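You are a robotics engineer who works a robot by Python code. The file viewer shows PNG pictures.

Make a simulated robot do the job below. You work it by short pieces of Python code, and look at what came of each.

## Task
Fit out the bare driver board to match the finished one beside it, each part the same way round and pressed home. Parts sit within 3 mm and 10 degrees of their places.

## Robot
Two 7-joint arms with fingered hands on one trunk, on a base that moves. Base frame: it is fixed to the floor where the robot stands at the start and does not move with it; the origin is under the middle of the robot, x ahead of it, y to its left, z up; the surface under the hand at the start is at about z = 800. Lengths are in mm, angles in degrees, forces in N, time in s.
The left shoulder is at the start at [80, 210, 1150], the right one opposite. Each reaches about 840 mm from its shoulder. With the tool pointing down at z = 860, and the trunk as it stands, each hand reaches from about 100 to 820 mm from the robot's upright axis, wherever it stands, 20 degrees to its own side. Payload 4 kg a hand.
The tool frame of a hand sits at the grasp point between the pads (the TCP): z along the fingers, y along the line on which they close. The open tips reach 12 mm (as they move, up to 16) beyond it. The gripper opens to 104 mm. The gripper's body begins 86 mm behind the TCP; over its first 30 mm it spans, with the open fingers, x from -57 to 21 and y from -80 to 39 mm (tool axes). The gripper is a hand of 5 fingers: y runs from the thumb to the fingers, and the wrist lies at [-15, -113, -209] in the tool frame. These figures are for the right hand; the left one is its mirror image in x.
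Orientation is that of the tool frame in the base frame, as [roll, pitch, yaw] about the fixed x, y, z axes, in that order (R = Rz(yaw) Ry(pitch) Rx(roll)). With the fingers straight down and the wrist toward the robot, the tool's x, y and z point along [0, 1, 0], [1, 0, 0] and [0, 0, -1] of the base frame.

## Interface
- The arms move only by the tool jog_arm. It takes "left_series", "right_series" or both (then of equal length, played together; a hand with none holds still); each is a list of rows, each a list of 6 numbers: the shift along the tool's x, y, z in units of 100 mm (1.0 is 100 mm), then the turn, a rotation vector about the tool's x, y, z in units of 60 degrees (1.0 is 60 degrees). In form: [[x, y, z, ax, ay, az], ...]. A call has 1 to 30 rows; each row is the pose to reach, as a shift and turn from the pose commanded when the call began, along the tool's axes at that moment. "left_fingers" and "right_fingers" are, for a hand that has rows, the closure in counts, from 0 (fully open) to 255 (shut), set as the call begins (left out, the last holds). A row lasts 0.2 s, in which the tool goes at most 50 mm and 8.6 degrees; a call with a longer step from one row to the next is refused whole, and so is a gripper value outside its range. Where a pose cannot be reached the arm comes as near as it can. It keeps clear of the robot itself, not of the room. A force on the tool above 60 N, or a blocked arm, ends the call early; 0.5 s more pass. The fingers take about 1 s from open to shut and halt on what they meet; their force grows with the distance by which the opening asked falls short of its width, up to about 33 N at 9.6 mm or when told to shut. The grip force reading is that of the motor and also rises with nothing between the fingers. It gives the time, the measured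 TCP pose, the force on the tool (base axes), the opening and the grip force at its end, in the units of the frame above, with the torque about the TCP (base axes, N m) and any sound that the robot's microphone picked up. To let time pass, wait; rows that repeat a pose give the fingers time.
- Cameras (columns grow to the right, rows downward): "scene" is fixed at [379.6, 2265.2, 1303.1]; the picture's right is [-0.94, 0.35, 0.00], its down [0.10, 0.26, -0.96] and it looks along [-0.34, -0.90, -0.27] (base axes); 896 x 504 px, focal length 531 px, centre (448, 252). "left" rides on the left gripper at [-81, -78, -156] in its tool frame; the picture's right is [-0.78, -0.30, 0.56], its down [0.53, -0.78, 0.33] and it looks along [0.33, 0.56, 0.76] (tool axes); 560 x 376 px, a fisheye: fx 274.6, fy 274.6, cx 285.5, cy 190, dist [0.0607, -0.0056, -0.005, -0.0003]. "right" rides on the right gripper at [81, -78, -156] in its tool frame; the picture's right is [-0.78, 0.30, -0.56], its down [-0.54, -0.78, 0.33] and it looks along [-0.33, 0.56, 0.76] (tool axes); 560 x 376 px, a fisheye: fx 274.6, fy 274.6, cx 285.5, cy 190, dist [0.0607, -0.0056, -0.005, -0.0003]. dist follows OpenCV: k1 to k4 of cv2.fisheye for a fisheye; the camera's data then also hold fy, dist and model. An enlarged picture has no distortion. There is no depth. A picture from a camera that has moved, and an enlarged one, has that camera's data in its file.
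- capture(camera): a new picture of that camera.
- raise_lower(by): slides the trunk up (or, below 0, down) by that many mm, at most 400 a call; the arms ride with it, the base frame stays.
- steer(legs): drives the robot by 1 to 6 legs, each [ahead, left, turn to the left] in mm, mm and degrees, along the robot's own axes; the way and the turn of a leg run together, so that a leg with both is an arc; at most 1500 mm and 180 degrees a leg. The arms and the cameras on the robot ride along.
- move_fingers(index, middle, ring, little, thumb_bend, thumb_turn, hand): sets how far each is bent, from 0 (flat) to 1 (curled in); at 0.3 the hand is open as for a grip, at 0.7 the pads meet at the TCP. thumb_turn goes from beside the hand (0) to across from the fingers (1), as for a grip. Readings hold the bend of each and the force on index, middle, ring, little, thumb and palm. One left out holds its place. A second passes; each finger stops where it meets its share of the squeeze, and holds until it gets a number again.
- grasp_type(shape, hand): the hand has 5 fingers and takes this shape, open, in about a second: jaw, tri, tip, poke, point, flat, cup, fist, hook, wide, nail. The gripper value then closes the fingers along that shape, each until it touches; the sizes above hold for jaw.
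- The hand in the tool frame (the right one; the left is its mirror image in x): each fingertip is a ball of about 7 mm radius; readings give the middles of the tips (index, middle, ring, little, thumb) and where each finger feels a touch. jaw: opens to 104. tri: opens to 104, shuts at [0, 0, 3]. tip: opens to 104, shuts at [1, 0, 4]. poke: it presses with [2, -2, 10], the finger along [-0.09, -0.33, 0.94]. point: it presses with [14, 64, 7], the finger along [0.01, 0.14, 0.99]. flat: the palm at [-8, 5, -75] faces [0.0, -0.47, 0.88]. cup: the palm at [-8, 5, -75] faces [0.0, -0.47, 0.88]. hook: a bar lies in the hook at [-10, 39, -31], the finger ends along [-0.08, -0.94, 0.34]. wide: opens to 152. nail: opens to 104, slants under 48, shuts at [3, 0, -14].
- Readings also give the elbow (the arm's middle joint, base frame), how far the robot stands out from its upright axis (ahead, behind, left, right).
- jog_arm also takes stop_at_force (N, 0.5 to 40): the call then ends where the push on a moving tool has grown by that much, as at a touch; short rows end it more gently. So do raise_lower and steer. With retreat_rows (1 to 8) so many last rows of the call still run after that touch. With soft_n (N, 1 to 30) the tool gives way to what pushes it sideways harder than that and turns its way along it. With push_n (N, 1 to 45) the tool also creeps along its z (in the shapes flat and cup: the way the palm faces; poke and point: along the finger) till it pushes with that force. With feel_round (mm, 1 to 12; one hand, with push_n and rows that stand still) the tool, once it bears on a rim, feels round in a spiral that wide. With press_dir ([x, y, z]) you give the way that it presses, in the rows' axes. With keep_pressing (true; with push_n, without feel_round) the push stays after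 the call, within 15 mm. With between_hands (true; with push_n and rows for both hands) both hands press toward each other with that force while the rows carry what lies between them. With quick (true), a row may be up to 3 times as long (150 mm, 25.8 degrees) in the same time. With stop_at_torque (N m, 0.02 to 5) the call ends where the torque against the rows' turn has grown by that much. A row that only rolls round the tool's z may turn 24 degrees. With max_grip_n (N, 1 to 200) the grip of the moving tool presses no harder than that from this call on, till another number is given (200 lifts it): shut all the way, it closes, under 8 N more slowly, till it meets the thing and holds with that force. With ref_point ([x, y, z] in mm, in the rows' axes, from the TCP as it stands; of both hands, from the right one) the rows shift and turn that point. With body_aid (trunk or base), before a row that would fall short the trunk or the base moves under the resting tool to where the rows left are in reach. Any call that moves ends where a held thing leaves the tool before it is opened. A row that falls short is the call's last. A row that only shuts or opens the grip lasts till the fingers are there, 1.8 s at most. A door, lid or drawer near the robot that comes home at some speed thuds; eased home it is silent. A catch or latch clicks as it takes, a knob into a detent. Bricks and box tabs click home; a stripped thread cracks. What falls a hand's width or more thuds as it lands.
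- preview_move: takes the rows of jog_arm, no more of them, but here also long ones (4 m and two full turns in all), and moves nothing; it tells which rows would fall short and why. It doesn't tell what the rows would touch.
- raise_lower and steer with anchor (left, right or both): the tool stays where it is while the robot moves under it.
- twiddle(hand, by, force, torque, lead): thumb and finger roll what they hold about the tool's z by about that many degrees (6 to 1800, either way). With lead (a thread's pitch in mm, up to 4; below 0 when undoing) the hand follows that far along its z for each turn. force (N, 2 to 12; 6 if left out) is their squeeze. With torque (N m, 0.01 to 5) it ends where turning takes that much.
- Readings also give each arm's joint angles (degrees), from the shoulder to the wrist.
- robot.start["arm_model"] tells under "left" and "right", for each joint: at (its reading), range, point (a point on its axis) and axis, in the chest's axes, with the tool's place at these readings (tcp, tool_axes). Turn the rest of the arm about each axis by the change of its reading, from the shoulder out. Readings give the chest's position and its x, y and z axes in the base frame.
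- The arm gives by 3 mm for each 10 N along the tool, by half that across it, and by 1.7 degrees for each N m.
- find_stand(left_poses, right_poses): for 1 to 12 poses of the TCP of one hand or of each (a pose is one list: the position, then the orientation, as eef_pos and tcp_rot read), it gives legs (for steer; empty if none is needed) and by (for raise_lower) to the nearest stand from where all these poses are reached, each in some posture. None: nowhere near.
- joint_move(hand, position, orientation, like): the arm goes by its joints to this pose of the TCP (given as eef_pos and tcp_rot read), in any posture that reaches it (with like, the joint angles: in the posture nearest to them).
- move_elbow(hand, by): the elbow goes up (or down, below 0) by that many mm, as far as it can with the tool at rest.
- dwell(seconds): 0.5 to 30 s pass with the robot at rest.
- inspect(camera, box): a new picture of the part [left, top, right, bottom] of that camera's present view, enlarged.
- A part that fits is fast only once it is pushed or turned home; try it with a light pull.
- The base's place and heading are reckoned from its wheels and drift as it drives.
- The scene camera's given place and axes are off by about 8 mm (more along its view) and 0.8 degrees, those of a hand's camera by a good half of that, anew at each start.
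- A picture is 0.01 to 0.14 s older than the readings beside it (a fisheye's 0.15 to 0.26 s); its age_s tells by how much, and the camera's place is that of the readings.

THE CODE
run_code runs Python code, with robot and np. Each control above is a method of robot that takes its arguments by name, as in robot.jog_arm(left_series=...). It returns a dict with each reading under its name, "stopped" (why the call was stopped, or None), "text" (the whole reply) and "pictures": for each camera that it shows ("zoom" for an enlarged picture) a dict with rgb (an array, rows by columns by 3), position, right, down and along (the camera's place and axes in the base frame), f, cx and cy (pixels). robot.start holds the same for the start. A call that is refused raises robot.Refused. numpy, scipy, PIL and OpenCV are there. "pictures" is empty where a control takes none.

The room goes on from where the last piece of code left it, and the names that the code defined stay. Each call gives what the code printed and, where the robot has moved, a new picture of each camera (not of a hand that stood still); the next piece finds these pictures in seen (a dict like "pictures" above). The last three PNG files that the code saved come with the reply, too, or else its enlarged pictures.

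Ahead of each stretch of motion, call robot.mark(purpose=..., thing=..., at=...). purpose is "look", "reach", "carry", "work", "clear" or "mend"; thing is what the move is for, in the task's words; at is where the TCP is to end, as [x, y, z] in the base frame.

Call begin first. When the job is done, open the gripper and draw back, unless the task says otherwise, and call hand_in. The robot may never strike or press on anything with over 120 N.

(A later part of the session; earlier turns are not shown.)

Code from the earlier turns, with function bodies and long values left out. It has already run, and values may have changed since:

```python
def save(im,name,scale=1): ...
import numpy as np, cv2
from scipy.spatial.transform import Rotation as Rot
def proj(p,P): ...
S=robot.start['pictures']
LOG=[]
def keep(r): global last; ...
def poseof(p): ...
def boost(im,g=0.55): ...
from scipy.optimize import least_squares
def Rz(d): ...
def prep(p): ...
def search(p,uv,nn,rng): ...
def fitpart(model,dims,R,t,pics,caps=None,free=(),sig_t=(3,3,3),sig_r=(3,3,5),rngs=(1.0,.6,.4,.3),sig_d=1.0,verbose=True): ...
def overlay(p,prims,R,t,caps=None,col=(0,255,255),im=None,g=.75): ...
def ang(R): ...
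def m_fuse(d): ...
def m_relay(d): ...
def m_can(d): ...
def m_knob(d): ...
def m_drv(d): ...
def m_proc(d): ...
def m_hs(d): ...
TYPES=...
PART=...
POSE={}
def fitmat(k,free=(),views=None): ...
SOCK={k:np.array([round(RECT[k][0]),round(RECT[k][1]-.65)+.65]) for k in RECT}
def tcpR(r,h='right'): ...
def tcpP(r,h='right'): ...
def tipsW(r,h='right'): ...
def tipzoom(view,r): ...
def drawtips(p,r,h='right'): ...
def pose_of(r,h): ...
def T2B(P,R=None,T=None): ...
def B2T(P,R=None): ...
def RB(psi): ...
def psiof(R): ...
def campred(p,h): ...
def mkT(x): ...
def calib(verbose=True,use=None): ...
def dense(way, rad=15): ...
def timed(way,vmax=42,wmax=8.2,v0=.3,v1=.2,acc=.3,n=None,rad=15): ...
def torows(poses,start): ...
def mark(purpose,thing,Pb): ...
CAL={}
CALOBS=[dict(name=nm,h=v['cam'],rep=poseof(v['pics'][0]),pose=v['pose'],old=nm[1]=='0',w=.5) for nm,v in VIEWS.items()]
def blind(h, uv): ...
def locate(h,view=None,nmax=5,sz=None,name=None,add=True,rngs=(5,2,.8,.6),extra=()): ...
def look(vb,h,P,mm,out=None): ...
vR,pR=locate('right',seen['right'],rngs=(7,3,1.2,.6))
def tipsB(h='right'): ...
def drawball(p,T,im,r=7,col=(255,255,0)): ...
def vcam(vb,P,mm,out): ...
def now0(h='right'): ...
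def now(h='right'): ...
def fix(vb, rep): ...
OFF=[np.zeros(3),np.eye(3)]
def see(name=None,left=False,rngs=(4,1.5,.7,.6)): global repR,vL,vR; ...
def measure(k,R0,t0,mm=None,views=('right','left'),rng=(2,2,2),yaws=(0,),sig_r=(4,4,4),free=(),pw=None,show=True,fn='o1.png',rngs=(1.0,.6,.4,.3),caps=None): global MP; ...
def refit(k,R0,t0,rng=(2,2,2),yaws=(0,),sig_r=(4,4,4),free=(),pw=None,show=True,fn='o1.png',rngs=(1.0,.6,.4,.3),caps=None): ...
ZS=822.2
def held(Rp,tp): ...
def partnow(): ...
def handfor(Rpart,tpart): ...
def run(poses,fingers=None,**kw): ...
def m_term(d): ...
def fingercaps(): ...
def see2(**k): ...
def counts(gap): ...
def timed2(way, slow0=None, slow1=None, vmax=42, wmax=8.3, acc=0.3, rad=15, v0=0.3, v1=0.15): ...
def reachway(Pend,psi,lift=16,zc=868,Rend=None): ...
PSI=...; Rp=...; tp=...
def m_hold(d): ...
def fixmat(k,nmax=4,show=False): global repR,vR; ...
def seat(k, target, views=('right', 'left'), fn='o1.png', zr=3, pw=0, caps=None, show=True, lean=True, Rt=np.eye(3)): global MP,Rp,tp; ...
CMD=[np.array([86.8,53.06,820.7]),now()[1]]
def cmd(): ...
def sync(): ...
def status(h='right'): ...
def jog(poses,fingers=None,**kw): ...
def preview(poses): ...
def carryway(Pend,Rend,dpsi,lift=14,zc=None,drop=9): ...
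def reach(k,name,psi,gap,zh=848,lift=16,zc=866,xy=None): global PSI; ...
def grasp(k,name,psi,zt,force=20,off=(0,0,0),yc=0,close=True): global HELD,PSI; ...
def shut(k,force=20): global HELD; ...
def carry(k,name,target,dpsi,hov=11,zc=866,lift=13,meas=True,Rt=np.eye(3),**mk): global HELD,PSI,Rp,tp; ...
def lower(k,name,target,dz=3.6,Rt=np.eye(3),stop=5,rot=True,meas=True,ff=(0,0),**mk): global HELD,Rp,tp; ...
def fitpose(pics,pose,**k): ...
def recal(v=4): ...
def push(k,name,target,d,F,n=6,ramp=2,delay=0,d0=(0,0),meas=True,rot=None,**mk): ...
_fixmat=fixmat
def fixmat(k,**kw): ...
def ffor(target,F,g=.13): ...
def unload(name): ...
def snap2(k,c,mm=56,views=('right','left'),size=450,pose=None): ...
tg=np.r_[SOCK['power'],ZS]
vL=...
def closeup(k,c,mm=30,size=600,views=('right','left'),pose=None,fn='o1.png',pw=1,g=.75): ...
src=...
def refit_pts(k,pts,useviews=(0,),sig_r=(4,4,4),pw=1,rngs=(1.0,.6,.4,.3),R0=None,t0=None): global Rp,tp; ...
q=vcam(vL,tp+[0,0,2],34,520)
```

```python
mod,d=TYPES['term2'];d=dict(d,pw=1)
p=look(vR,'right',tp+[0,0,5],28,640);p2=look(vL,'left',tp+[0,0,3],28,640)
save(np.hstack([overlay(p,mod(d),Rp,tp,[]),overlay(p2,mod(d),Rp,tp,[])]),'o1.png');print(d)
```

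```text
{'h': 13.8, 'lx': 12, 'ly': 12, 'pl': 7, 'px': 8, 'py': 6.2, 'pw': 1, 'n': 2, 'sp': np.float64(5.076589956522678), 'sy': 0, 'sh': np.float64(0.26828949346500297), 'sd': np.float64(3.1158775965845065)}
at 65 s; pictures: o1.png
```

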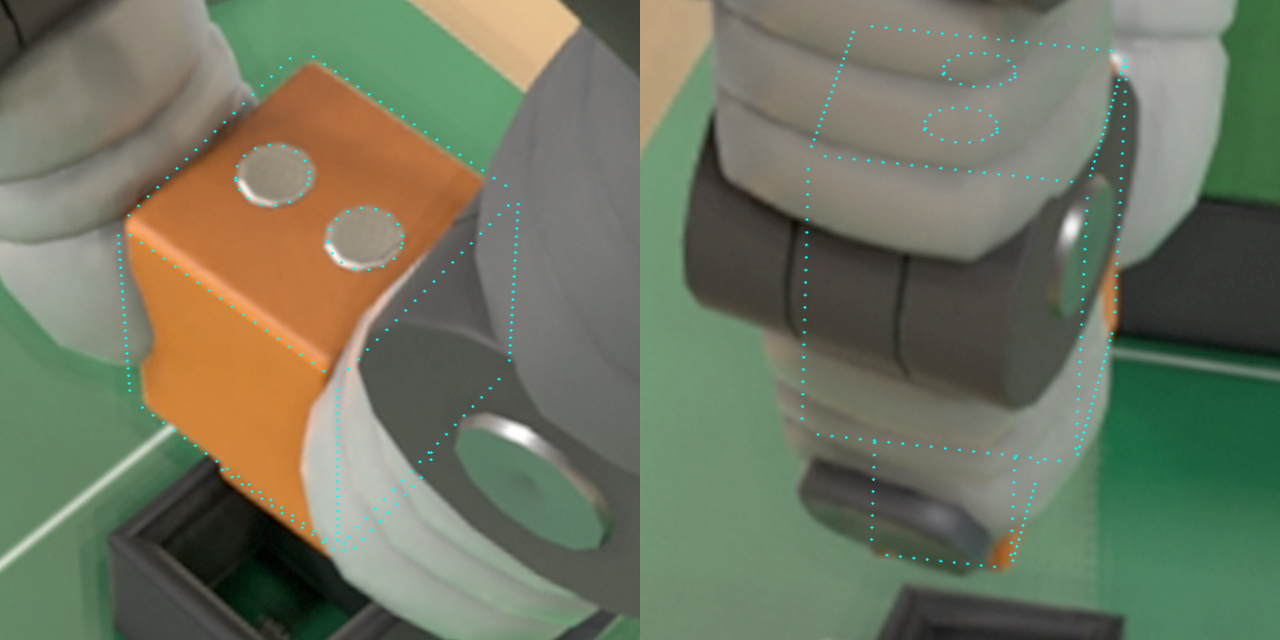

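```python
def ptsfit(pts,sig_r=(5,5,8),R0=None,t0=None):
    global Rp,tp
    R0=Rp if R0 is None else R0;t0=tp if t0 is None else t0
    un=lambda x:(Rot.from_rotvec(np.radians(x[3:])).as_matrix()@R0,t0+x[:3])
    def f(x):
        R,t_=un(x);return np.concatenate([(proj(q_,R@np.asarray(X,float)+t_)-np.array(uv))/(q_['f']/np.linalg.norm(t_-q_['position']))/.12 for q_,X,uv in pts]+[x[:3]/3,x[3:]/np.array(sig_r)])
    s=least_squares(f,np.zeros(6));Rp,tp=un(s.x);print('at',tp.round(2),'yaw,lean',ang(Rp).round(2),'in hand',held(Rp,tp)[1].round(2),'err mm',(f(s.x)[:-6]*.12).round(2))
ptsfit([(p,(-6,-6,13.8),(124,217)),(p,(-6,6,13.8),(312,59)),(p,(6,-6,13.8),(328,368)),(p,(-6,-6,0),(139,402)),(p,(-4,-3,-7),(219,472)),(p,(-2.54,0,14.07),(275,175)),(p,(2.54,0,14.07),(364,238)),
 (p2,(-4,3,-7),(873-640,553)),(p2,(-4,-3,-7),(1007-640,570))],R0=np.eye(3))
save(np.hstack([overlay(p,mod(d),Rp,tp,[]),overlay(p2,mod(d),Rp,tp,[])]),'o1.png')
```

```text
at [-73.17  56.05 836.15] yaw,lean [ 2.8  -1.46 -0.43] in hand [-1.22  2.07 10.57] err mm [-0.18  0.02  0.07 -0.31  0.01  0.24 -0.04  0.01  0.18  0.01  0.08 -0.1
  0.04 -0.04  0.11  0.09  0.07  0.05]
at 65 s; pictures: o1.png
```

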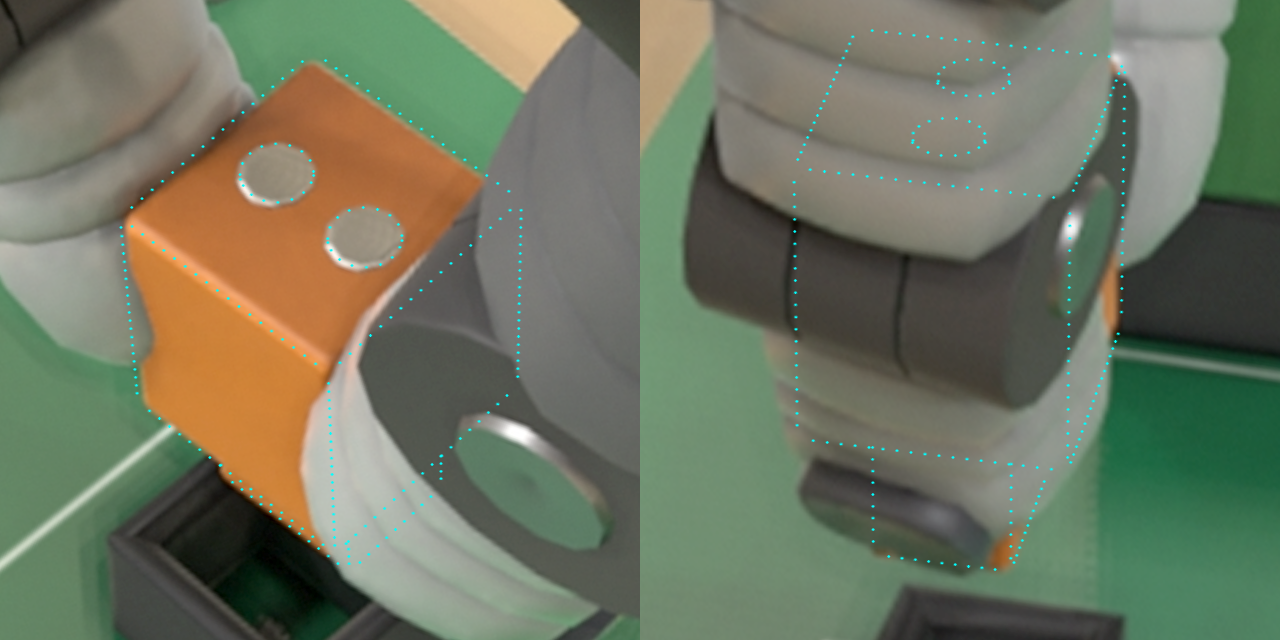

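```python
def check(k,target,mm=30,size=520,pw=1):
    global Rp,tp
    see2(left=True);Rp,tp=partnow();print('by hand pose: error',(tp-target).round(2),'yaw,lean',ang(Rp).round(1),'hand-cmd',(now()[0]-CMD[0]).round(2))
    mod,d=TYPES[PART[k][0]];d=dict(d)
    if 'pw' in d: d['pw']=pw
    global CP
    CP=[look(vR,'right',tp+[0,0,3],mm,size),look(vL,'left',tp+[0,0,1],mm,size)]
    save(np.hstack([overlay(q_,mod(d),Rp,tp,[]) for q_ in CP]),'o1.png')
lower('power','orange terminal to the power terminal socket',tg,dz=8.0,meas=False);check('power',tg)
```

```text
t 66.4 uvz [-72.5  53.6 841.7] psi 87.1 lean [-1.4 -0.6] F [0.3 0.2 0.1] w 7.7 grip 20.2 elbow [  53. -222.  952.]
offset [-0.75  0.38  0.36] [ 0.02 -0.01 -0.03]
by hand pose: error [-2.3   0.75  9.03] yaw,lean [-0.2 -0.3  0. ] hand-cmd [-2.35  0.74  1.04]
at 66 s; pictures: scene, right, o1.png
```

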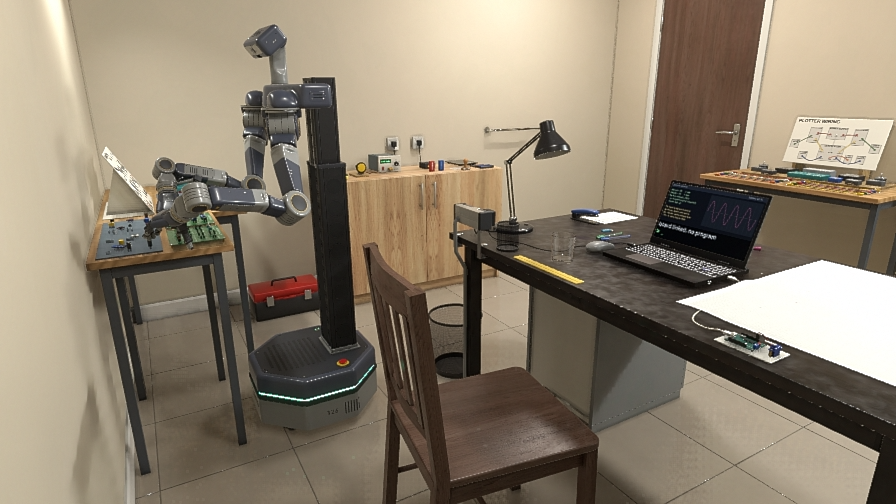

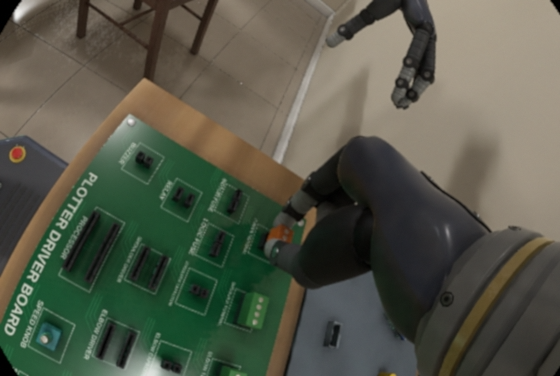

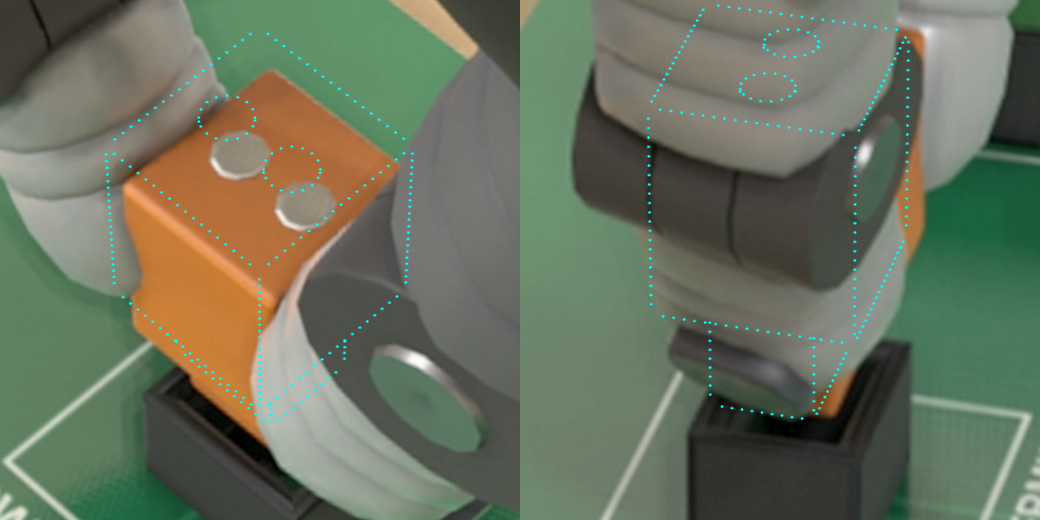

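```python
mm_=[];RR=[]
for o in CALOBS:
    if o['h']=='right' and o['name'][0]=='r':
        r_=[l for l in LOG if abs(l['time']-float(o['name'][1:]))<.06][-1]
        mm_.append(tcpR(r_).T@(o['rep'][0]-tcpP(r_)));RR.append(o['rep'][1]@tcpR(r_));print(o['name'],mm_[-1].round(2))
mm_.append(tcpR(last).T@(repR['position']-tcpP(last)));print('now',mm_[-1].round(2))
print(tcpR(robot.start).T@(S['right']['position']-tcpP(robot.start)))
Rm=Rot.from_matrix(np.array(RR)).mean().as_matrix();print(np.degrees((Rot.from_matrix(np.array(RR))*Rot.from_matrix(Rm).inv()).magnitude()).round(2))
print(last['right_eef_pos'],last['right_tcp_rot'],repR['position'])
```

```text
r8.4 [  81.26  -78.58 -156.22]
r11.3 [  80.7   -77.64 -156.59]
r16.7 [  81.98  -78.25 -156.94]
r32.6 [  80.04  -76.59 -157.5 ]
r51.2 [  80.78  -77.09 -155.82]
r65.0 [  81.14  -75.98 -156.18]
now [  81.38  -77.95 -155.73]
[  80.27127671  -78.44183349 -155.08726864]
[0.17 0.18 0.03 0.13 0.13 0.11]
[654.1, 287.7, 839.2] [178.7, -0.7, -172.7] [585.6 196.8 994.1]
at 66 s; pictures: none, as the robot has not moved
```

```python
TM=np.array([81.26,-78.58,-156.22])
def toolfromcam(pose):
    dp,dr=CAL['right'];Pm,Rc=pose;Rrep=Rot.from_rotvec(dr).as_matrix().T@Rc;Prep=Pm-Rrep.T@dp;Rt=Rrep.T@Rm
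    return Prep-Rt@TM,Rt
def fix(vb,rep):
    Pt,Rt=toolfromcam(poseof(vb));P,R=now0();OFF[0]=Pt-P;OFF[1]=Rt@R.T
o=[o for o in CALOBS if o['name']=='r65.0'][0];Pt,Rt=toolfromcam(o['pose'])
R_=Rot.from_euler('z',2.8,degrees=True).as_matrix();R_=Rot.from_rotvec(np.radians([.43,-1.46,0])).as_matrix()@R_;print(ang(R_))
HELD=(Rt.T@R_,Rt.T@(np.array([-73.17,56.05,836.15])-Pt));print(HELD[1])
check('power',tg)
```

```text
[ 2.79537517 -1.45998629 -0.42995347]
[-0.84266739 -0.47375851 10.6270045 ]
by hand pose: error [-0.41 -0.1   8.31] yaw,lean [-0.1 -0.3  0.2] hand-cmd [-2.98  0.42  0.43]
at 66 s; pictures: o1.png
```

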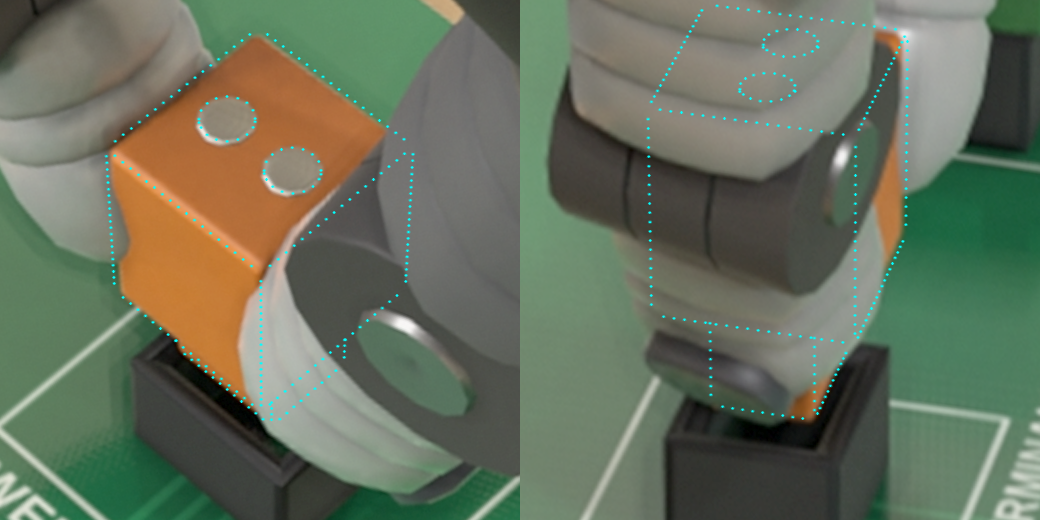

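```python
def push(k,name,target,d,F,n=6,ramp=2,delay=0,d0=(0,0),meas=True,rot=None,**mk):
    P,R=cmd();d=np.r_[d,0.];d0=np.r_[d0,0.];P0=now()[0];mark('work',name,P0-[0,0,max(0,tp[2]-target[2])])
    R2=R if rot is None else Rot.from_rotvec(np.radians(rot)).as_matrix()@R
    r=jog([(P+d0+d*np.clip((i+1-delay)/ramp,0,1),R2) for i in range(n)],push_n=F,press_dir=[float(a) for a in (R.T@[0,0,-1.]).round(4)]);print('mean F',(CAL['T'][1]@np.array(last.get('right_mean force',[0,0,0]))).round(1))
    if meas:
        see2(left=True);print('hand moved',(now()[0]-P0).round(2),'asked',(d+d0).round(2));CMD[0][2]=now()[0][2]-.5*max(0,last['right_force'][2]);seat(k,target,**mk)
sync();push('power','press the orange terminal into the power terminal socket',tg,ffor(tg,21,.11),21,n=13,ramp=5,delay=1,d0=(.4,.1))
```

```text
t 69.3 uvz [-77.4  52.2 829.3] psi 87.0 lean [-1.8 -0.1] F [ 1.7 -0.2 21.9] w 8.5 grip 19.7 elbow [  62. -223.  943.]
   !! ['heard: snap']
mean F [ 1.7  0.6 20.1]
hand moved [ -0.43  -0.51 -10.88] asked [ 1.83 -1.71  0.  ]
  fit n [108, 17] mad [0.05, 0.13] {}
SEAT power error [ 0.02  0.07 -0.08] yaw,lean [ 0.8 -0.1 -2.3]
at 69 s; pictures: scene, right, o1.png
```

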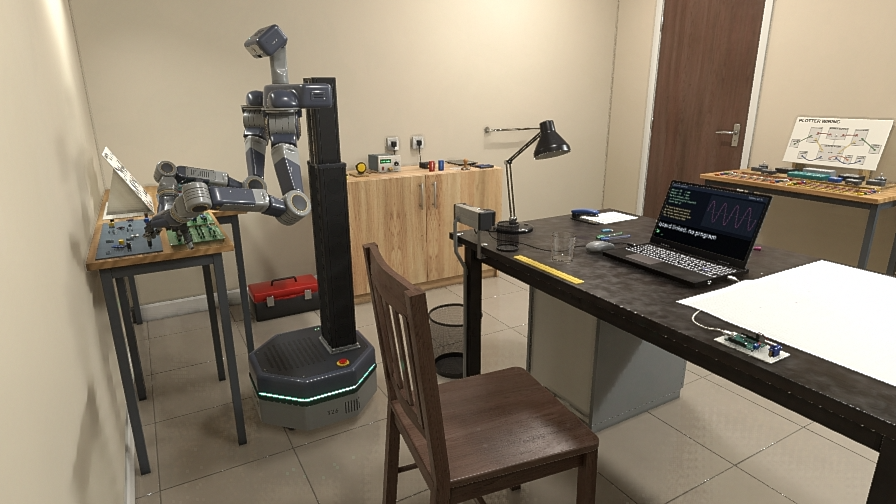

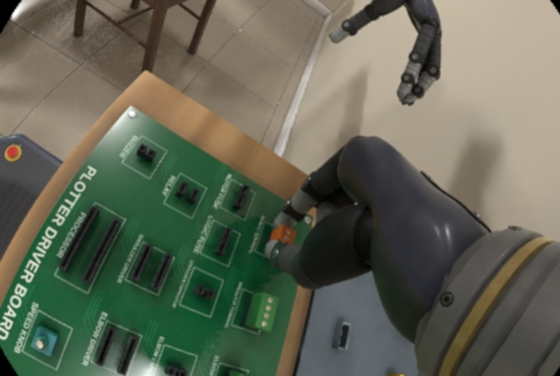

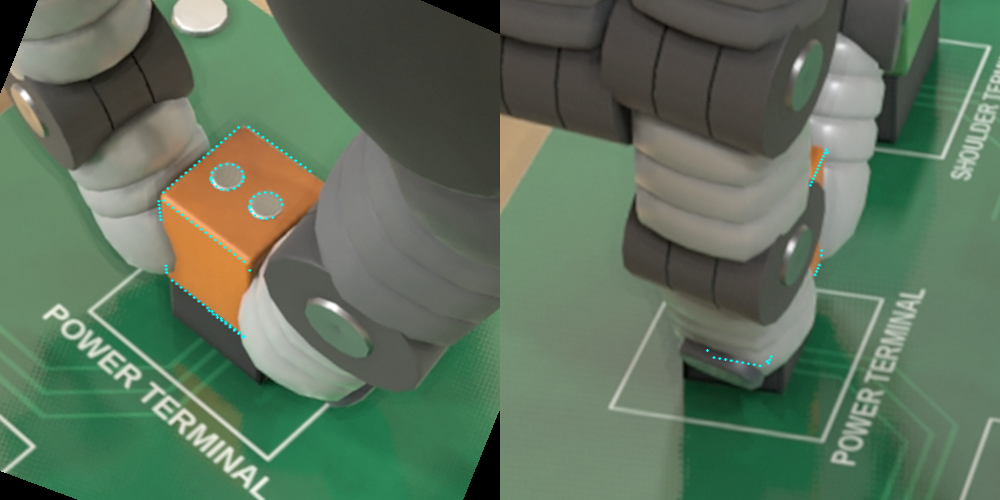

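```python
unload('orange terminal')
reach('proc','processor',ang(POSE['proc'][0])[0],28,zh=842)
```

```text
unload [-1.9  1.2 11. ]
t 69.8 uvz [-76.6  56.1 831.7] psi 87.1 lean [-1.5 -0.6] F [ 1.7 -2.   4.6] w 8.0 grip 20.3 elbow [  61. -220.  949.]
t 72.1 uvz [-58.7 235.6 842.3] psi 54.7 lean [-0.1  0.1] F [ 0.5 -0.1 -0.4] w 26.5 grip 0.1 elbow [  56. -119. 1017.]
mat fix [-0.82  0.06  0.91] [('proc', 0.02), ('capB', 0.09), ('capA', 0.15), ('knobY', 0.04)]
hand - asked [-0.61  0.94 -0.44]
at 72 s; pictures: scene, right, o1.png
```

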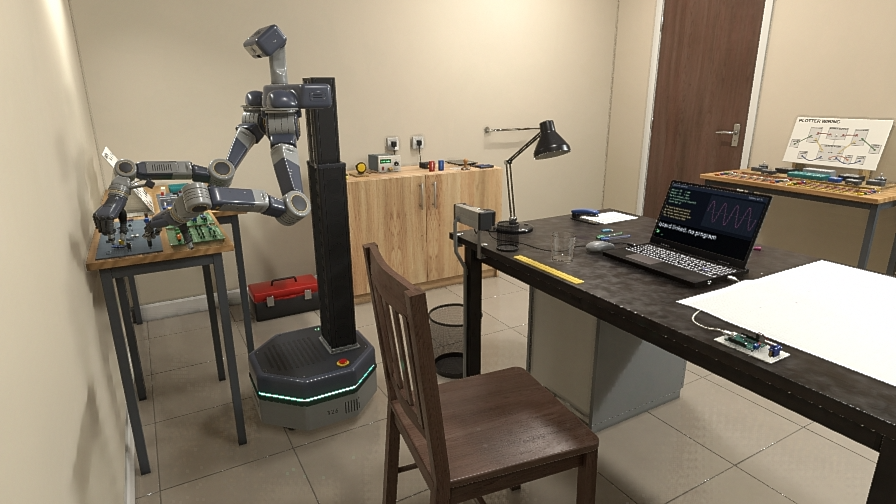

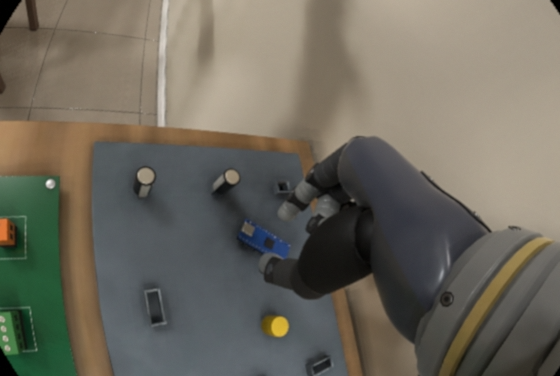

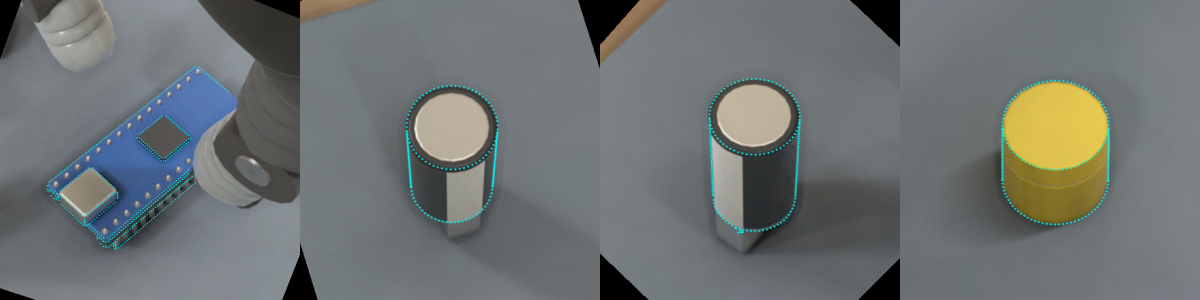

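```python
def precheck(k,views=('right','left'),mm=60,size=500):
    global vL
    vL,_=locate('left',add=False,nmax=3);_fixmat(k);print('hand-asked',(now()[0]-CMD[0]).round(2),'tips z',tipsB()[[0,4],2].round(1))
    mod,d=TYPES[PART[k][0]];ims=[]
    for h in views:
        p=look({'right':vR,'left':vL}[h],h,POSE[k][1]+[0,0,4],mm,size);im=overlay(p,mod(d),*POSE[k],fingercaps());drawball(p,tipsB()[0],im,6.5);drawball(p,tipsB()[4],im,7.3);ims.append(im)
    save(np.hstack(ims),'o1.png')
if grasp('proc','processor',PSI,821.6,yc=-.5,close=False): precheck('proc')
```

```text
t 73.0 uvz [-60.7 234.2 821.3] psi 54.6 lean [-0.1  0.1] F [-0.1 -0.2 -0.5] w 26.5 grip 0.1 elbow [  59. -127. 1009.]
mat fix [ 1.19 -0.64  2.2 ] [('proc', 0.12), ('capB', 0.22), ('capA', 0.22), ('knobY', 0.15)]
hand-asked [-0.84 -0.29  1.96] tips z [819.5 820.3]
at 73 s; pictures: scene, right, o1.png
```

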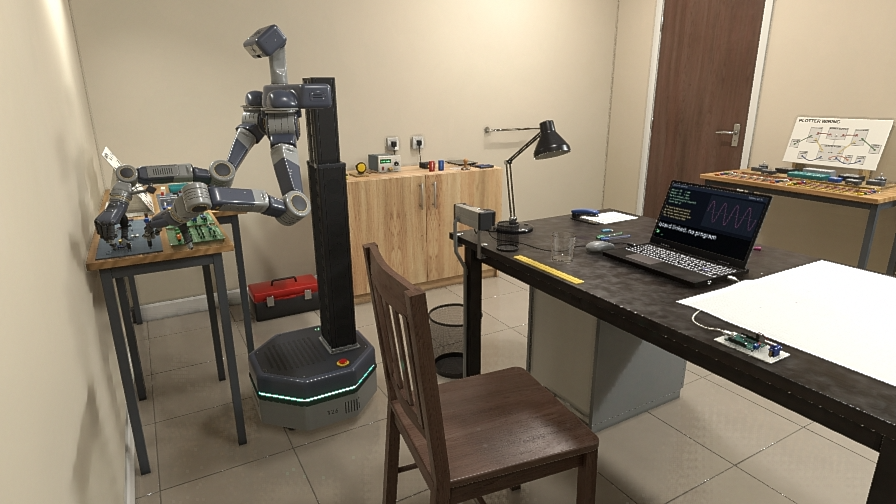

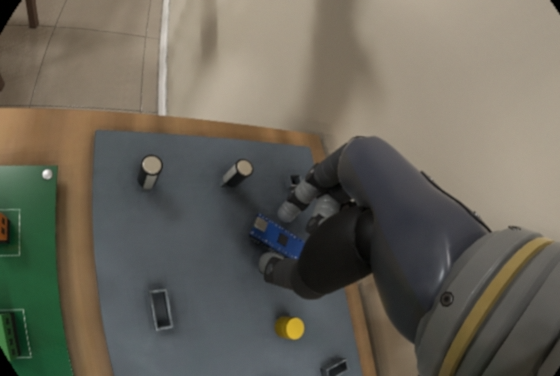

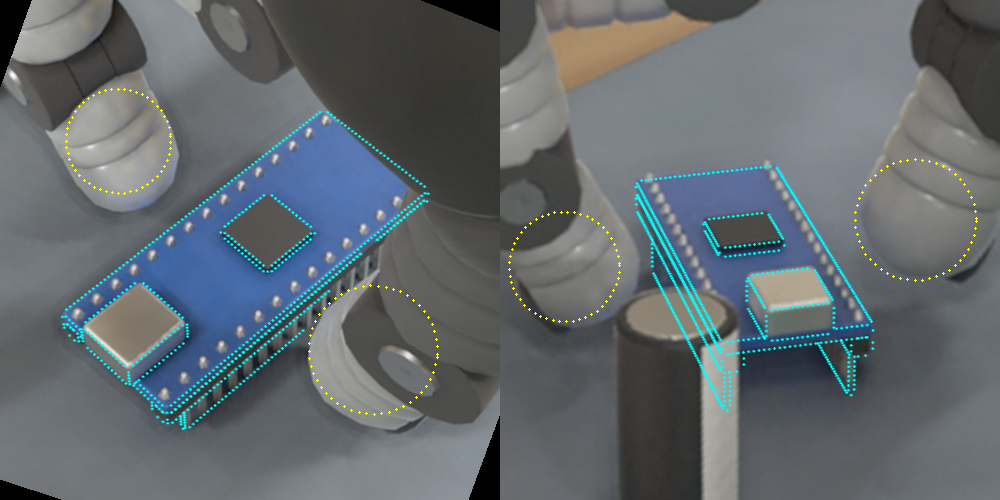

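```python
tg=np.r_[SOCK['proc'],822.3]
if shut('proc',24):
    vL,_=locate('left',add=False,nmax=3);_fixmat('knobY');print('hand-asked',(now()[0]-CMD[0]).round(2));sync()
    Rp,tp=measure('proc',*POSE['proc'],rng=(2,2,2),fn='o2.png');HELD=held(Rp,tp);print('in hand',HELD[1].round(2))
    if np.abs(ang(Rp)[1:]).max()<6: carry('proc','processor to its sockets',tg,-PSI,rng=(2,2,2),zc=872)
```

```text
t 74.3 uvz [-58.2 233.1 823. ] psi 54.7 lean [-0.2  0. ] F [-0.1  0.  -0. ] w 12.1 grip 24.0 elbow [  59. -127. 1009.]
touch [[0.8, 7.1, 3.2], None, None, None, [0.4, -10.0, 1.6]] tips [0.8, 10.3, 3.7] [-1.3, -15.5, 2.2]
mat fix [-0.94 -0.99  0.18] [('knobY', 0.01), ('capB', 0.13), ('capA', 0.14)]
hand-asked [-0.42 -0.22 -0.54]
  fit n [282, 312] mad [0.1, 0.09] {}
proc at [-57.08 234.   816.88] yaw,lean [57.24 -1.74  1.45] vs guess [1.5  0.18 2.28]
in hand [-1.42 -1.86  4.17]
t 78.1 uvz [-15.5 -51.5 840. ] psi -2.5 lean [0.5 2.3] F [ 0.1  0.6 -0.8] w 11.5 grip 23.8 elbow [ 209. -320.  895.]
  fit n [349, 416] mad [0.09, 0.07] {}
proc at [-14.96 -53.25 835.42] yaw,lean [-1.01  0.12  0.72] vs guess [-2.15  0.33  0.05]
error to socket [ 0.04  3.1  13.12] hand-asked [2.19 2.79 2.05] in hand [ 0.74 -1.62  4.12]
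at 78 s; pictures: scene, right, o2.png, o1.png
```

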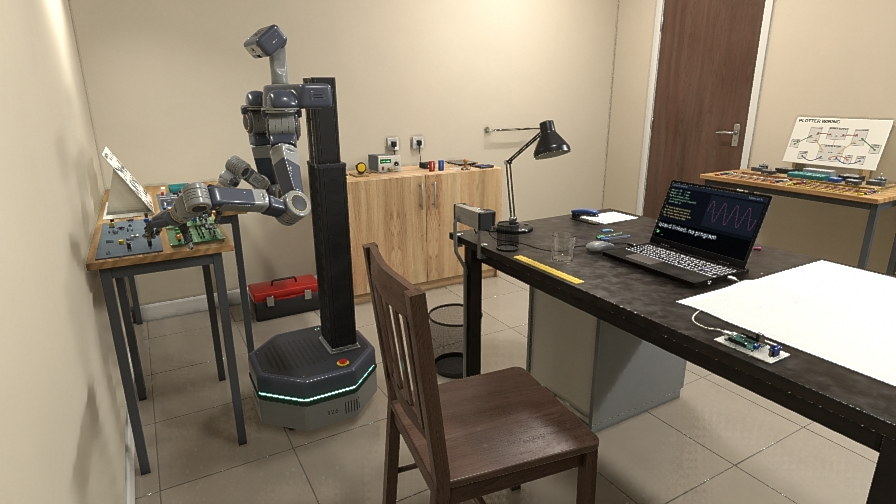

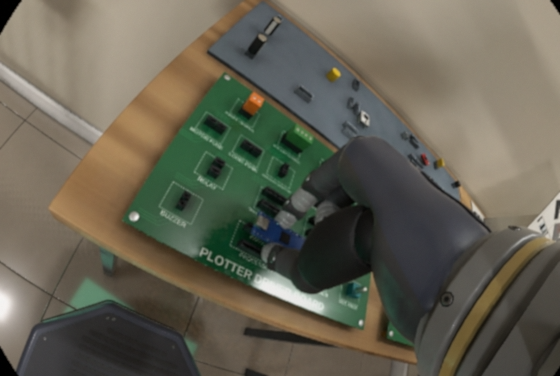

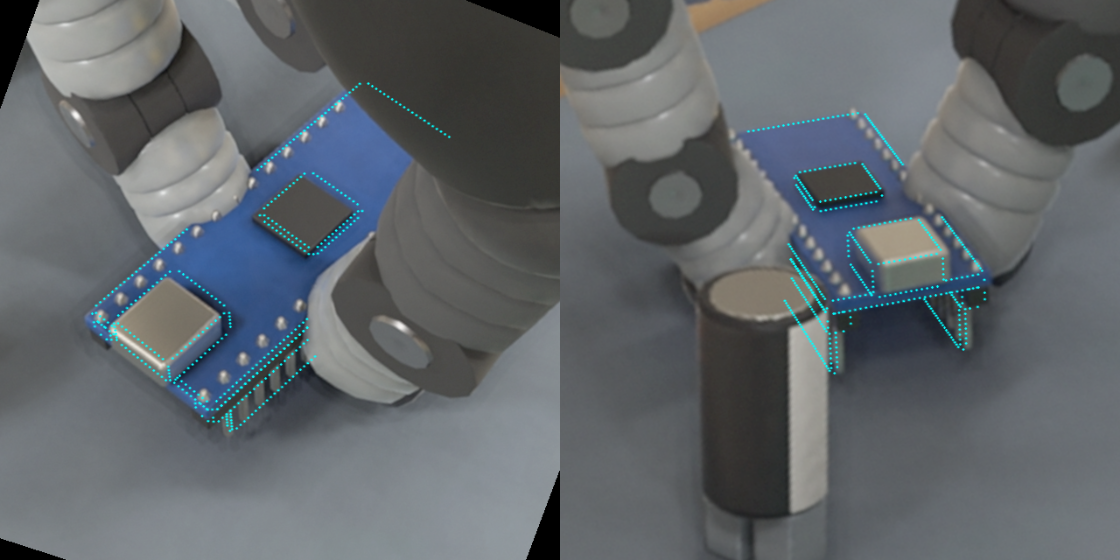

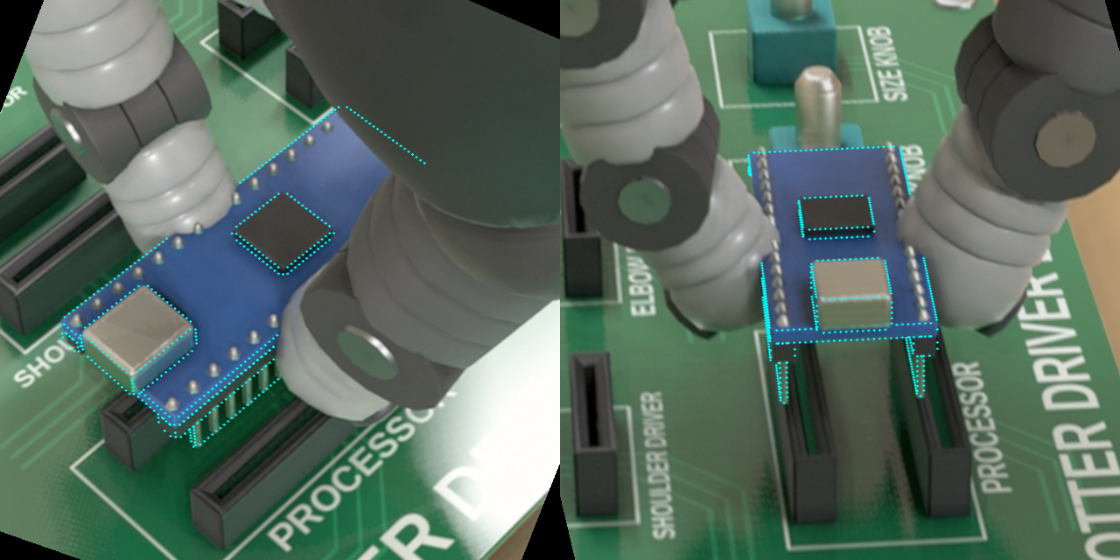

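```python
lower('proc','processor to its sockets',tg,dz=8.0,rng=(1.2,1.2,1.2))
```

```text
t 79.3 uvz [-16.4 -55.5 833.3] psi -1.4 lean [0.4 2.9] F [-0.8  0.6  1.3] w 12.2 grip 23.9 elbow [ 220. -322.  891.]
  fit n [247, 256] mad [0.12, 0.11] {}
proc at [-14.71 -58.15 829.65] yaw,lean [-0.7  -0.88  0.8 ] vs guess [ 1.23 -0.11  0.81]
error to socket [ 0.29 -1.8   7.35] hand-asked [-0.93 -1.71 -1.46] asked move [-0.07 -3.14 -5.1 ]
at 79 s; pictures: scene, right, o1.png
```

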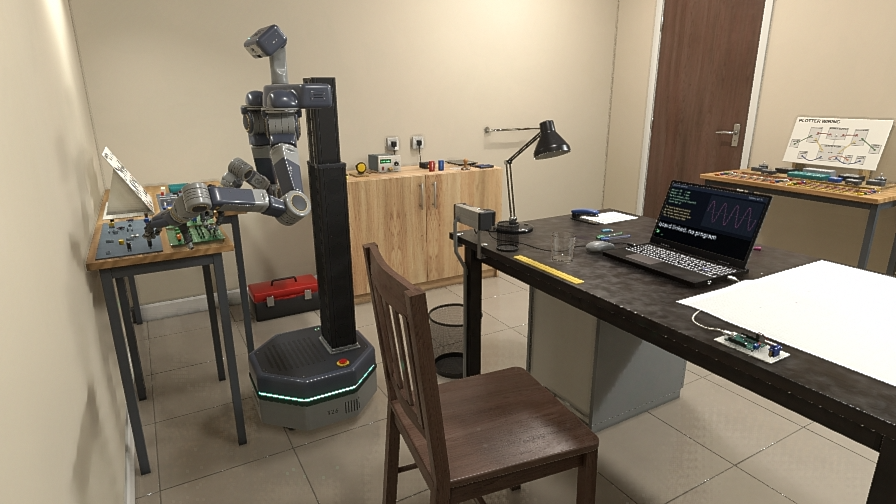

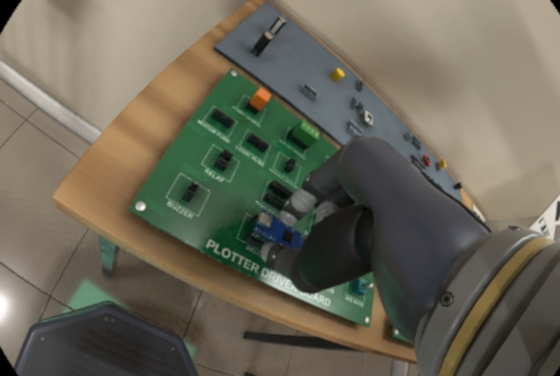

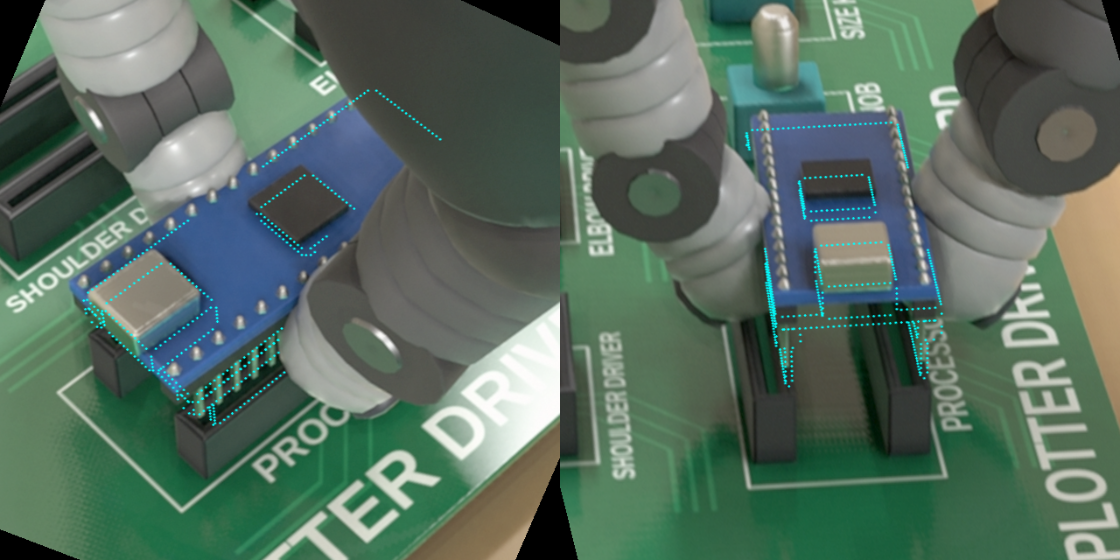

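```python
_fc=fingercaps
def fingercaps():
    P,R=now();c=_fc()
    # the ball of the thumb, as seen from the hand camera
    for a,r_ in (((-6,-38,-72),19),((-4,-46,-55),13),((0,-40,-40),11)): c.append((P+R@np.array(a,float),r_))
    return c
Rp,tp=refit('proc',*partnow(),rng=(3,3,4),yaws=[(0,0,0),(0,3,0),(0,-3,0),(3,0,0),(-3,0,0)]);print((tp-tg).round(2),'in hand',held(Rp,tp)[1].round(2),now()[0].round(2),last['right_touch'],last['right_fingertips'])
```

```text
fit n [300, 416] mad [0.11, 0.09] {}
proc at [-16.46 -57.52 832.8 ] yaw,lean [-0.64  0.49 -1.14] vs guess [-0.52  0.52  3.97]
[-1.46 -1.17 10.5 ] in hand [ 1.25 -0.91  0.18] [-15.19 -56.66 833.03] [[1.5, 6.5, 1.2], None, None, None, [1.9, -9.4, 1.1]] [[1.0, 10.5, 2.8], [-8.9, -1.9, -59.3], [-25.5, -3.9, -64.9], [-36.8, -5.8, -69.9], [1.7, -14.1, 1.9]]
at 79 s; pictures: o1.png
```

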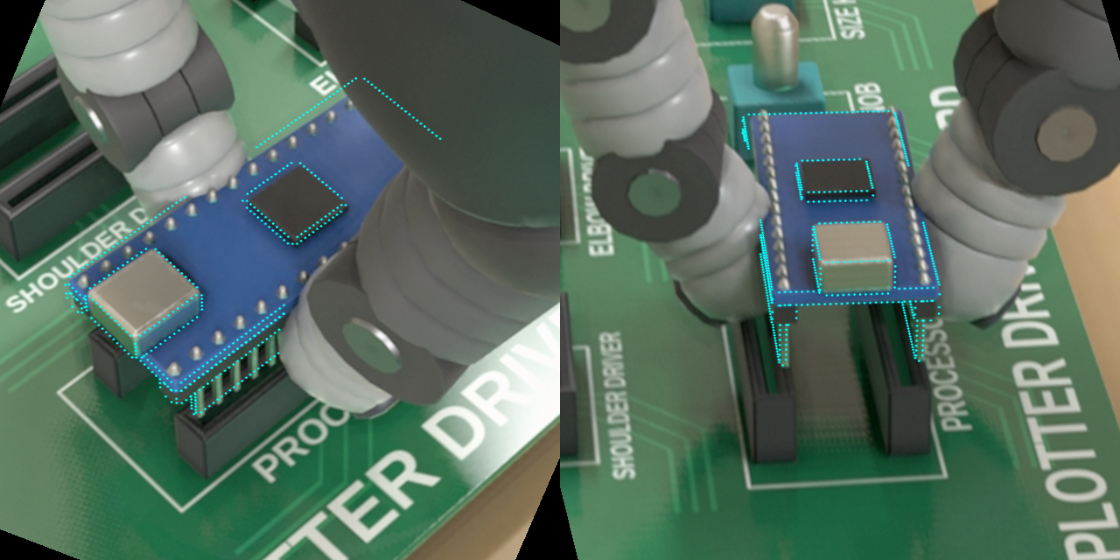

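```python
HELD=held(Rp,tp)
r=keep(robot.dwell(seconds=0.5));status();print(last['right_touch'],last['right_fingertips'][0],last['right_fingertips'][4])
see2(left=True);Rp,tp=measure('proc',*partnow(),rng=(2,2,3));print((tp-tg).round(2),'in hand',held(Rp,tp)[1].round(2),now()[0].round(2),CMD[0].round(2))
```

```text
t 79.8 uvz [-15.1 -56.5 833. ] psi -1.5 lean [0.5 3. ] F [0.2 0.3 0.3] w 12.1 grip 23.9 elbow [ 220. -322.  891.]
[[1.5, 6.9, 2.5], None, None, None, [1.7, -8.7, 1.6]] [1.0, 10.5, 2.8] [1.7, -14.1, 1.9]
  fit n [344, 449] mad [0.07, 0.07] {}
proc at [-16.03 -57.97 832.64] yaw,lean [-2.05  0.65  1.07] vs guess [ 0.21 -0.58 -0.26]
[-1.03 -1.62 10.34] in hand [ 1.02 -1.5   0.41] [-14.98 -56.52 833.13] [-14.26 -54.95 834.5 ]
at 80 s; pictures: scene, o1.png
```

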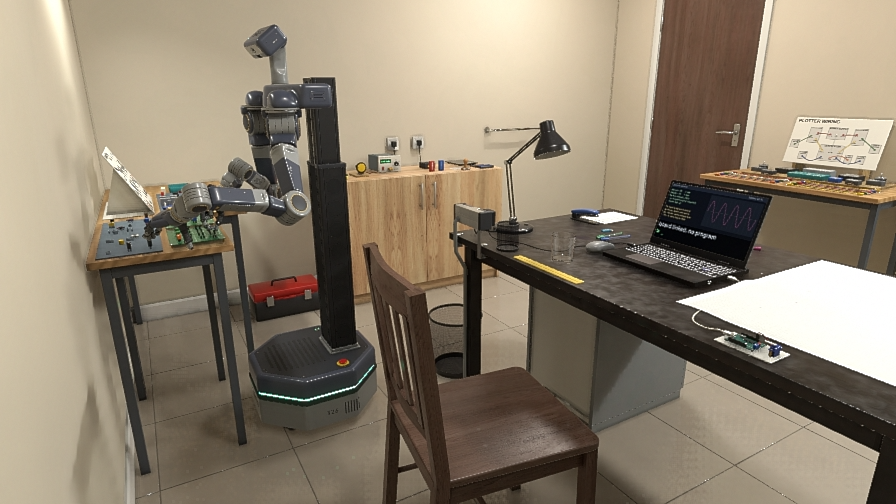

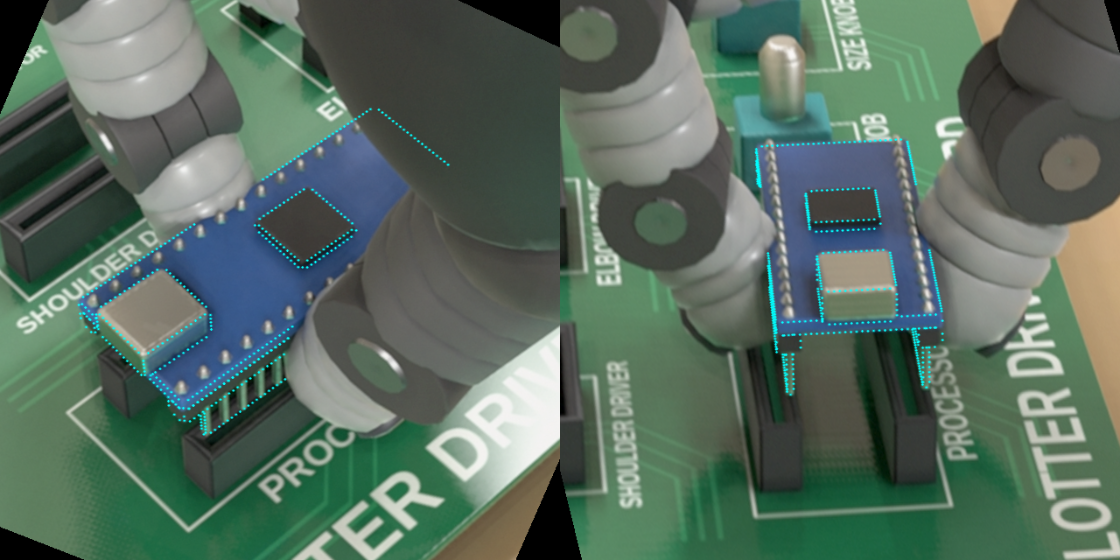

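```python
def trim(k,name,target,dz,Rt=np.eye(3),gain=1.0,rot=True,meas=True,stop=4,**mk):
    global HELD,Rp,tp
    sync();HELD=held(Rp,tp);P0,R0=cmd();Pe,Re=handfor(Rt if rot else Rp,np.asarray(target,float)+[0,0,dz]);Pe[:2]=P0[:2]+(Pe-P0)[:2]*gain
    n=max(2,int(np.ceil(np.linalg.norm(Pe-P0)/2.5)));d=Rot.from_matrix(Re@R0.T).as_rotvec()
    ps=[]
    for i in range(n):
        s=(i+1)/n;s2=min(1,(i+1)/max(1,n//2));ps.append((np.r_[P0[:2]+(Pe-P0)[:2]*s2,P0[2]+(Pe[2]-P0[2])*s],Rot.from_rotvec(d*s2).as_matrix()@R0))
    mark('carry',name,Pe);r=jog(ps+[ps[-1]]*3,stop_at_force=stop)
    if meas:
        see2(left=True);mk.setdefault('rng',(1.6,1.6,2));Rp,tp=measure(k,*partnow(),**mk);print('error to socket',(tp-target).round(2),'hand-asked',(now()[0]-Pe).round(2),'asked move',(Pe-P0).round(2),'in hand',held(Rp,tp)[1].round(2))
trim('proc','processor to its sockets',tg,8.8)
```

```text
t 81.0 uvz [-13.1 -57.  832.2] psi 0.3 lean [1.1 4.2] F [-0.2  0.1  0.3] w 11.5 grip 23.9 elbow [ 226. -317.  890.]
  fit n [346, 424] mad [0.06, 0.09] {}
proc at [-15.46 -56.79 831.38] yaw,lean [-0.06 -0.27  0.1 ] vs guess [ 0.08 -0.02 -0.04]
error to socket [-0.46 -0.44  9.08] hand-asked [-0.53 -0.43  0.33] asked move [ 0.98  1.64 -1.5 ] in hand [ 0.95 -1.52  0.45]
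at 81 s; pictures: scene, o1.png
```

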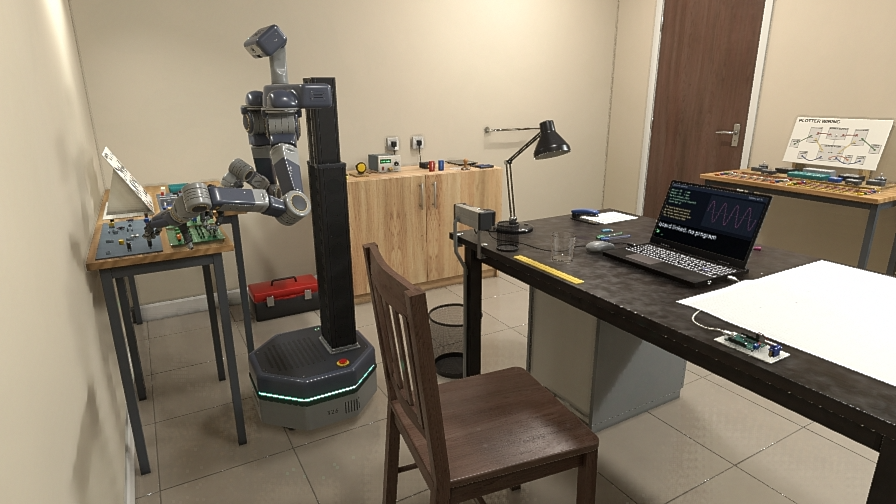

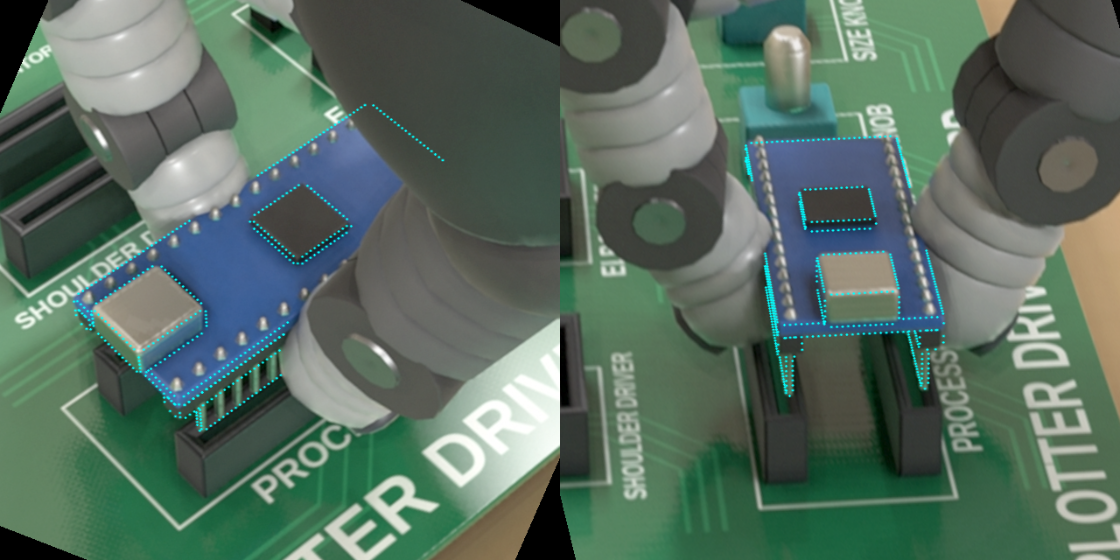

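```python
trim('proc','processor to its sockets',tg,4.0,stop=3,rot=False,rng=(1.6,1.6,3))
print(last['right_touch'],last['right_finger forces'])
```

```text
t 82.2 uvz [-14.1 -55.  829. ] psi 0.3 lean [1.1 4. ] F [-0.1 -0.4  1.7] w 11.5 grip 24.1 elbow [ 227. -318.  889.]
   !! ["stopped in row 3 (right hand): the force on the tool changed by as much as was asked; the commanded pose now lies on the row's line, as far along as the tool got"]
  fit n [354, 424] mad [0.06, 0.1] {}
proc at [-15.1  -56.35 829.46] yaw,lean [-0.13 -0.25  0.19] vs guess [ 0.01 -0.    0.09]
error to socket [-0.1  -0.    7.16] hand-asked [-0.11  0.    3.07] asked move [ 0.46  0.44 -5.08] in hand [ 0.94 -1.51  0.36]
[[1.2, 7.2, 2.3], None, None, None, [0.9, -10.4, 1.5]] [22.3, 0.0, 0.0, 0.1, 23.2, 0.0]
at 82 s; pictures: scene, o1.png
```

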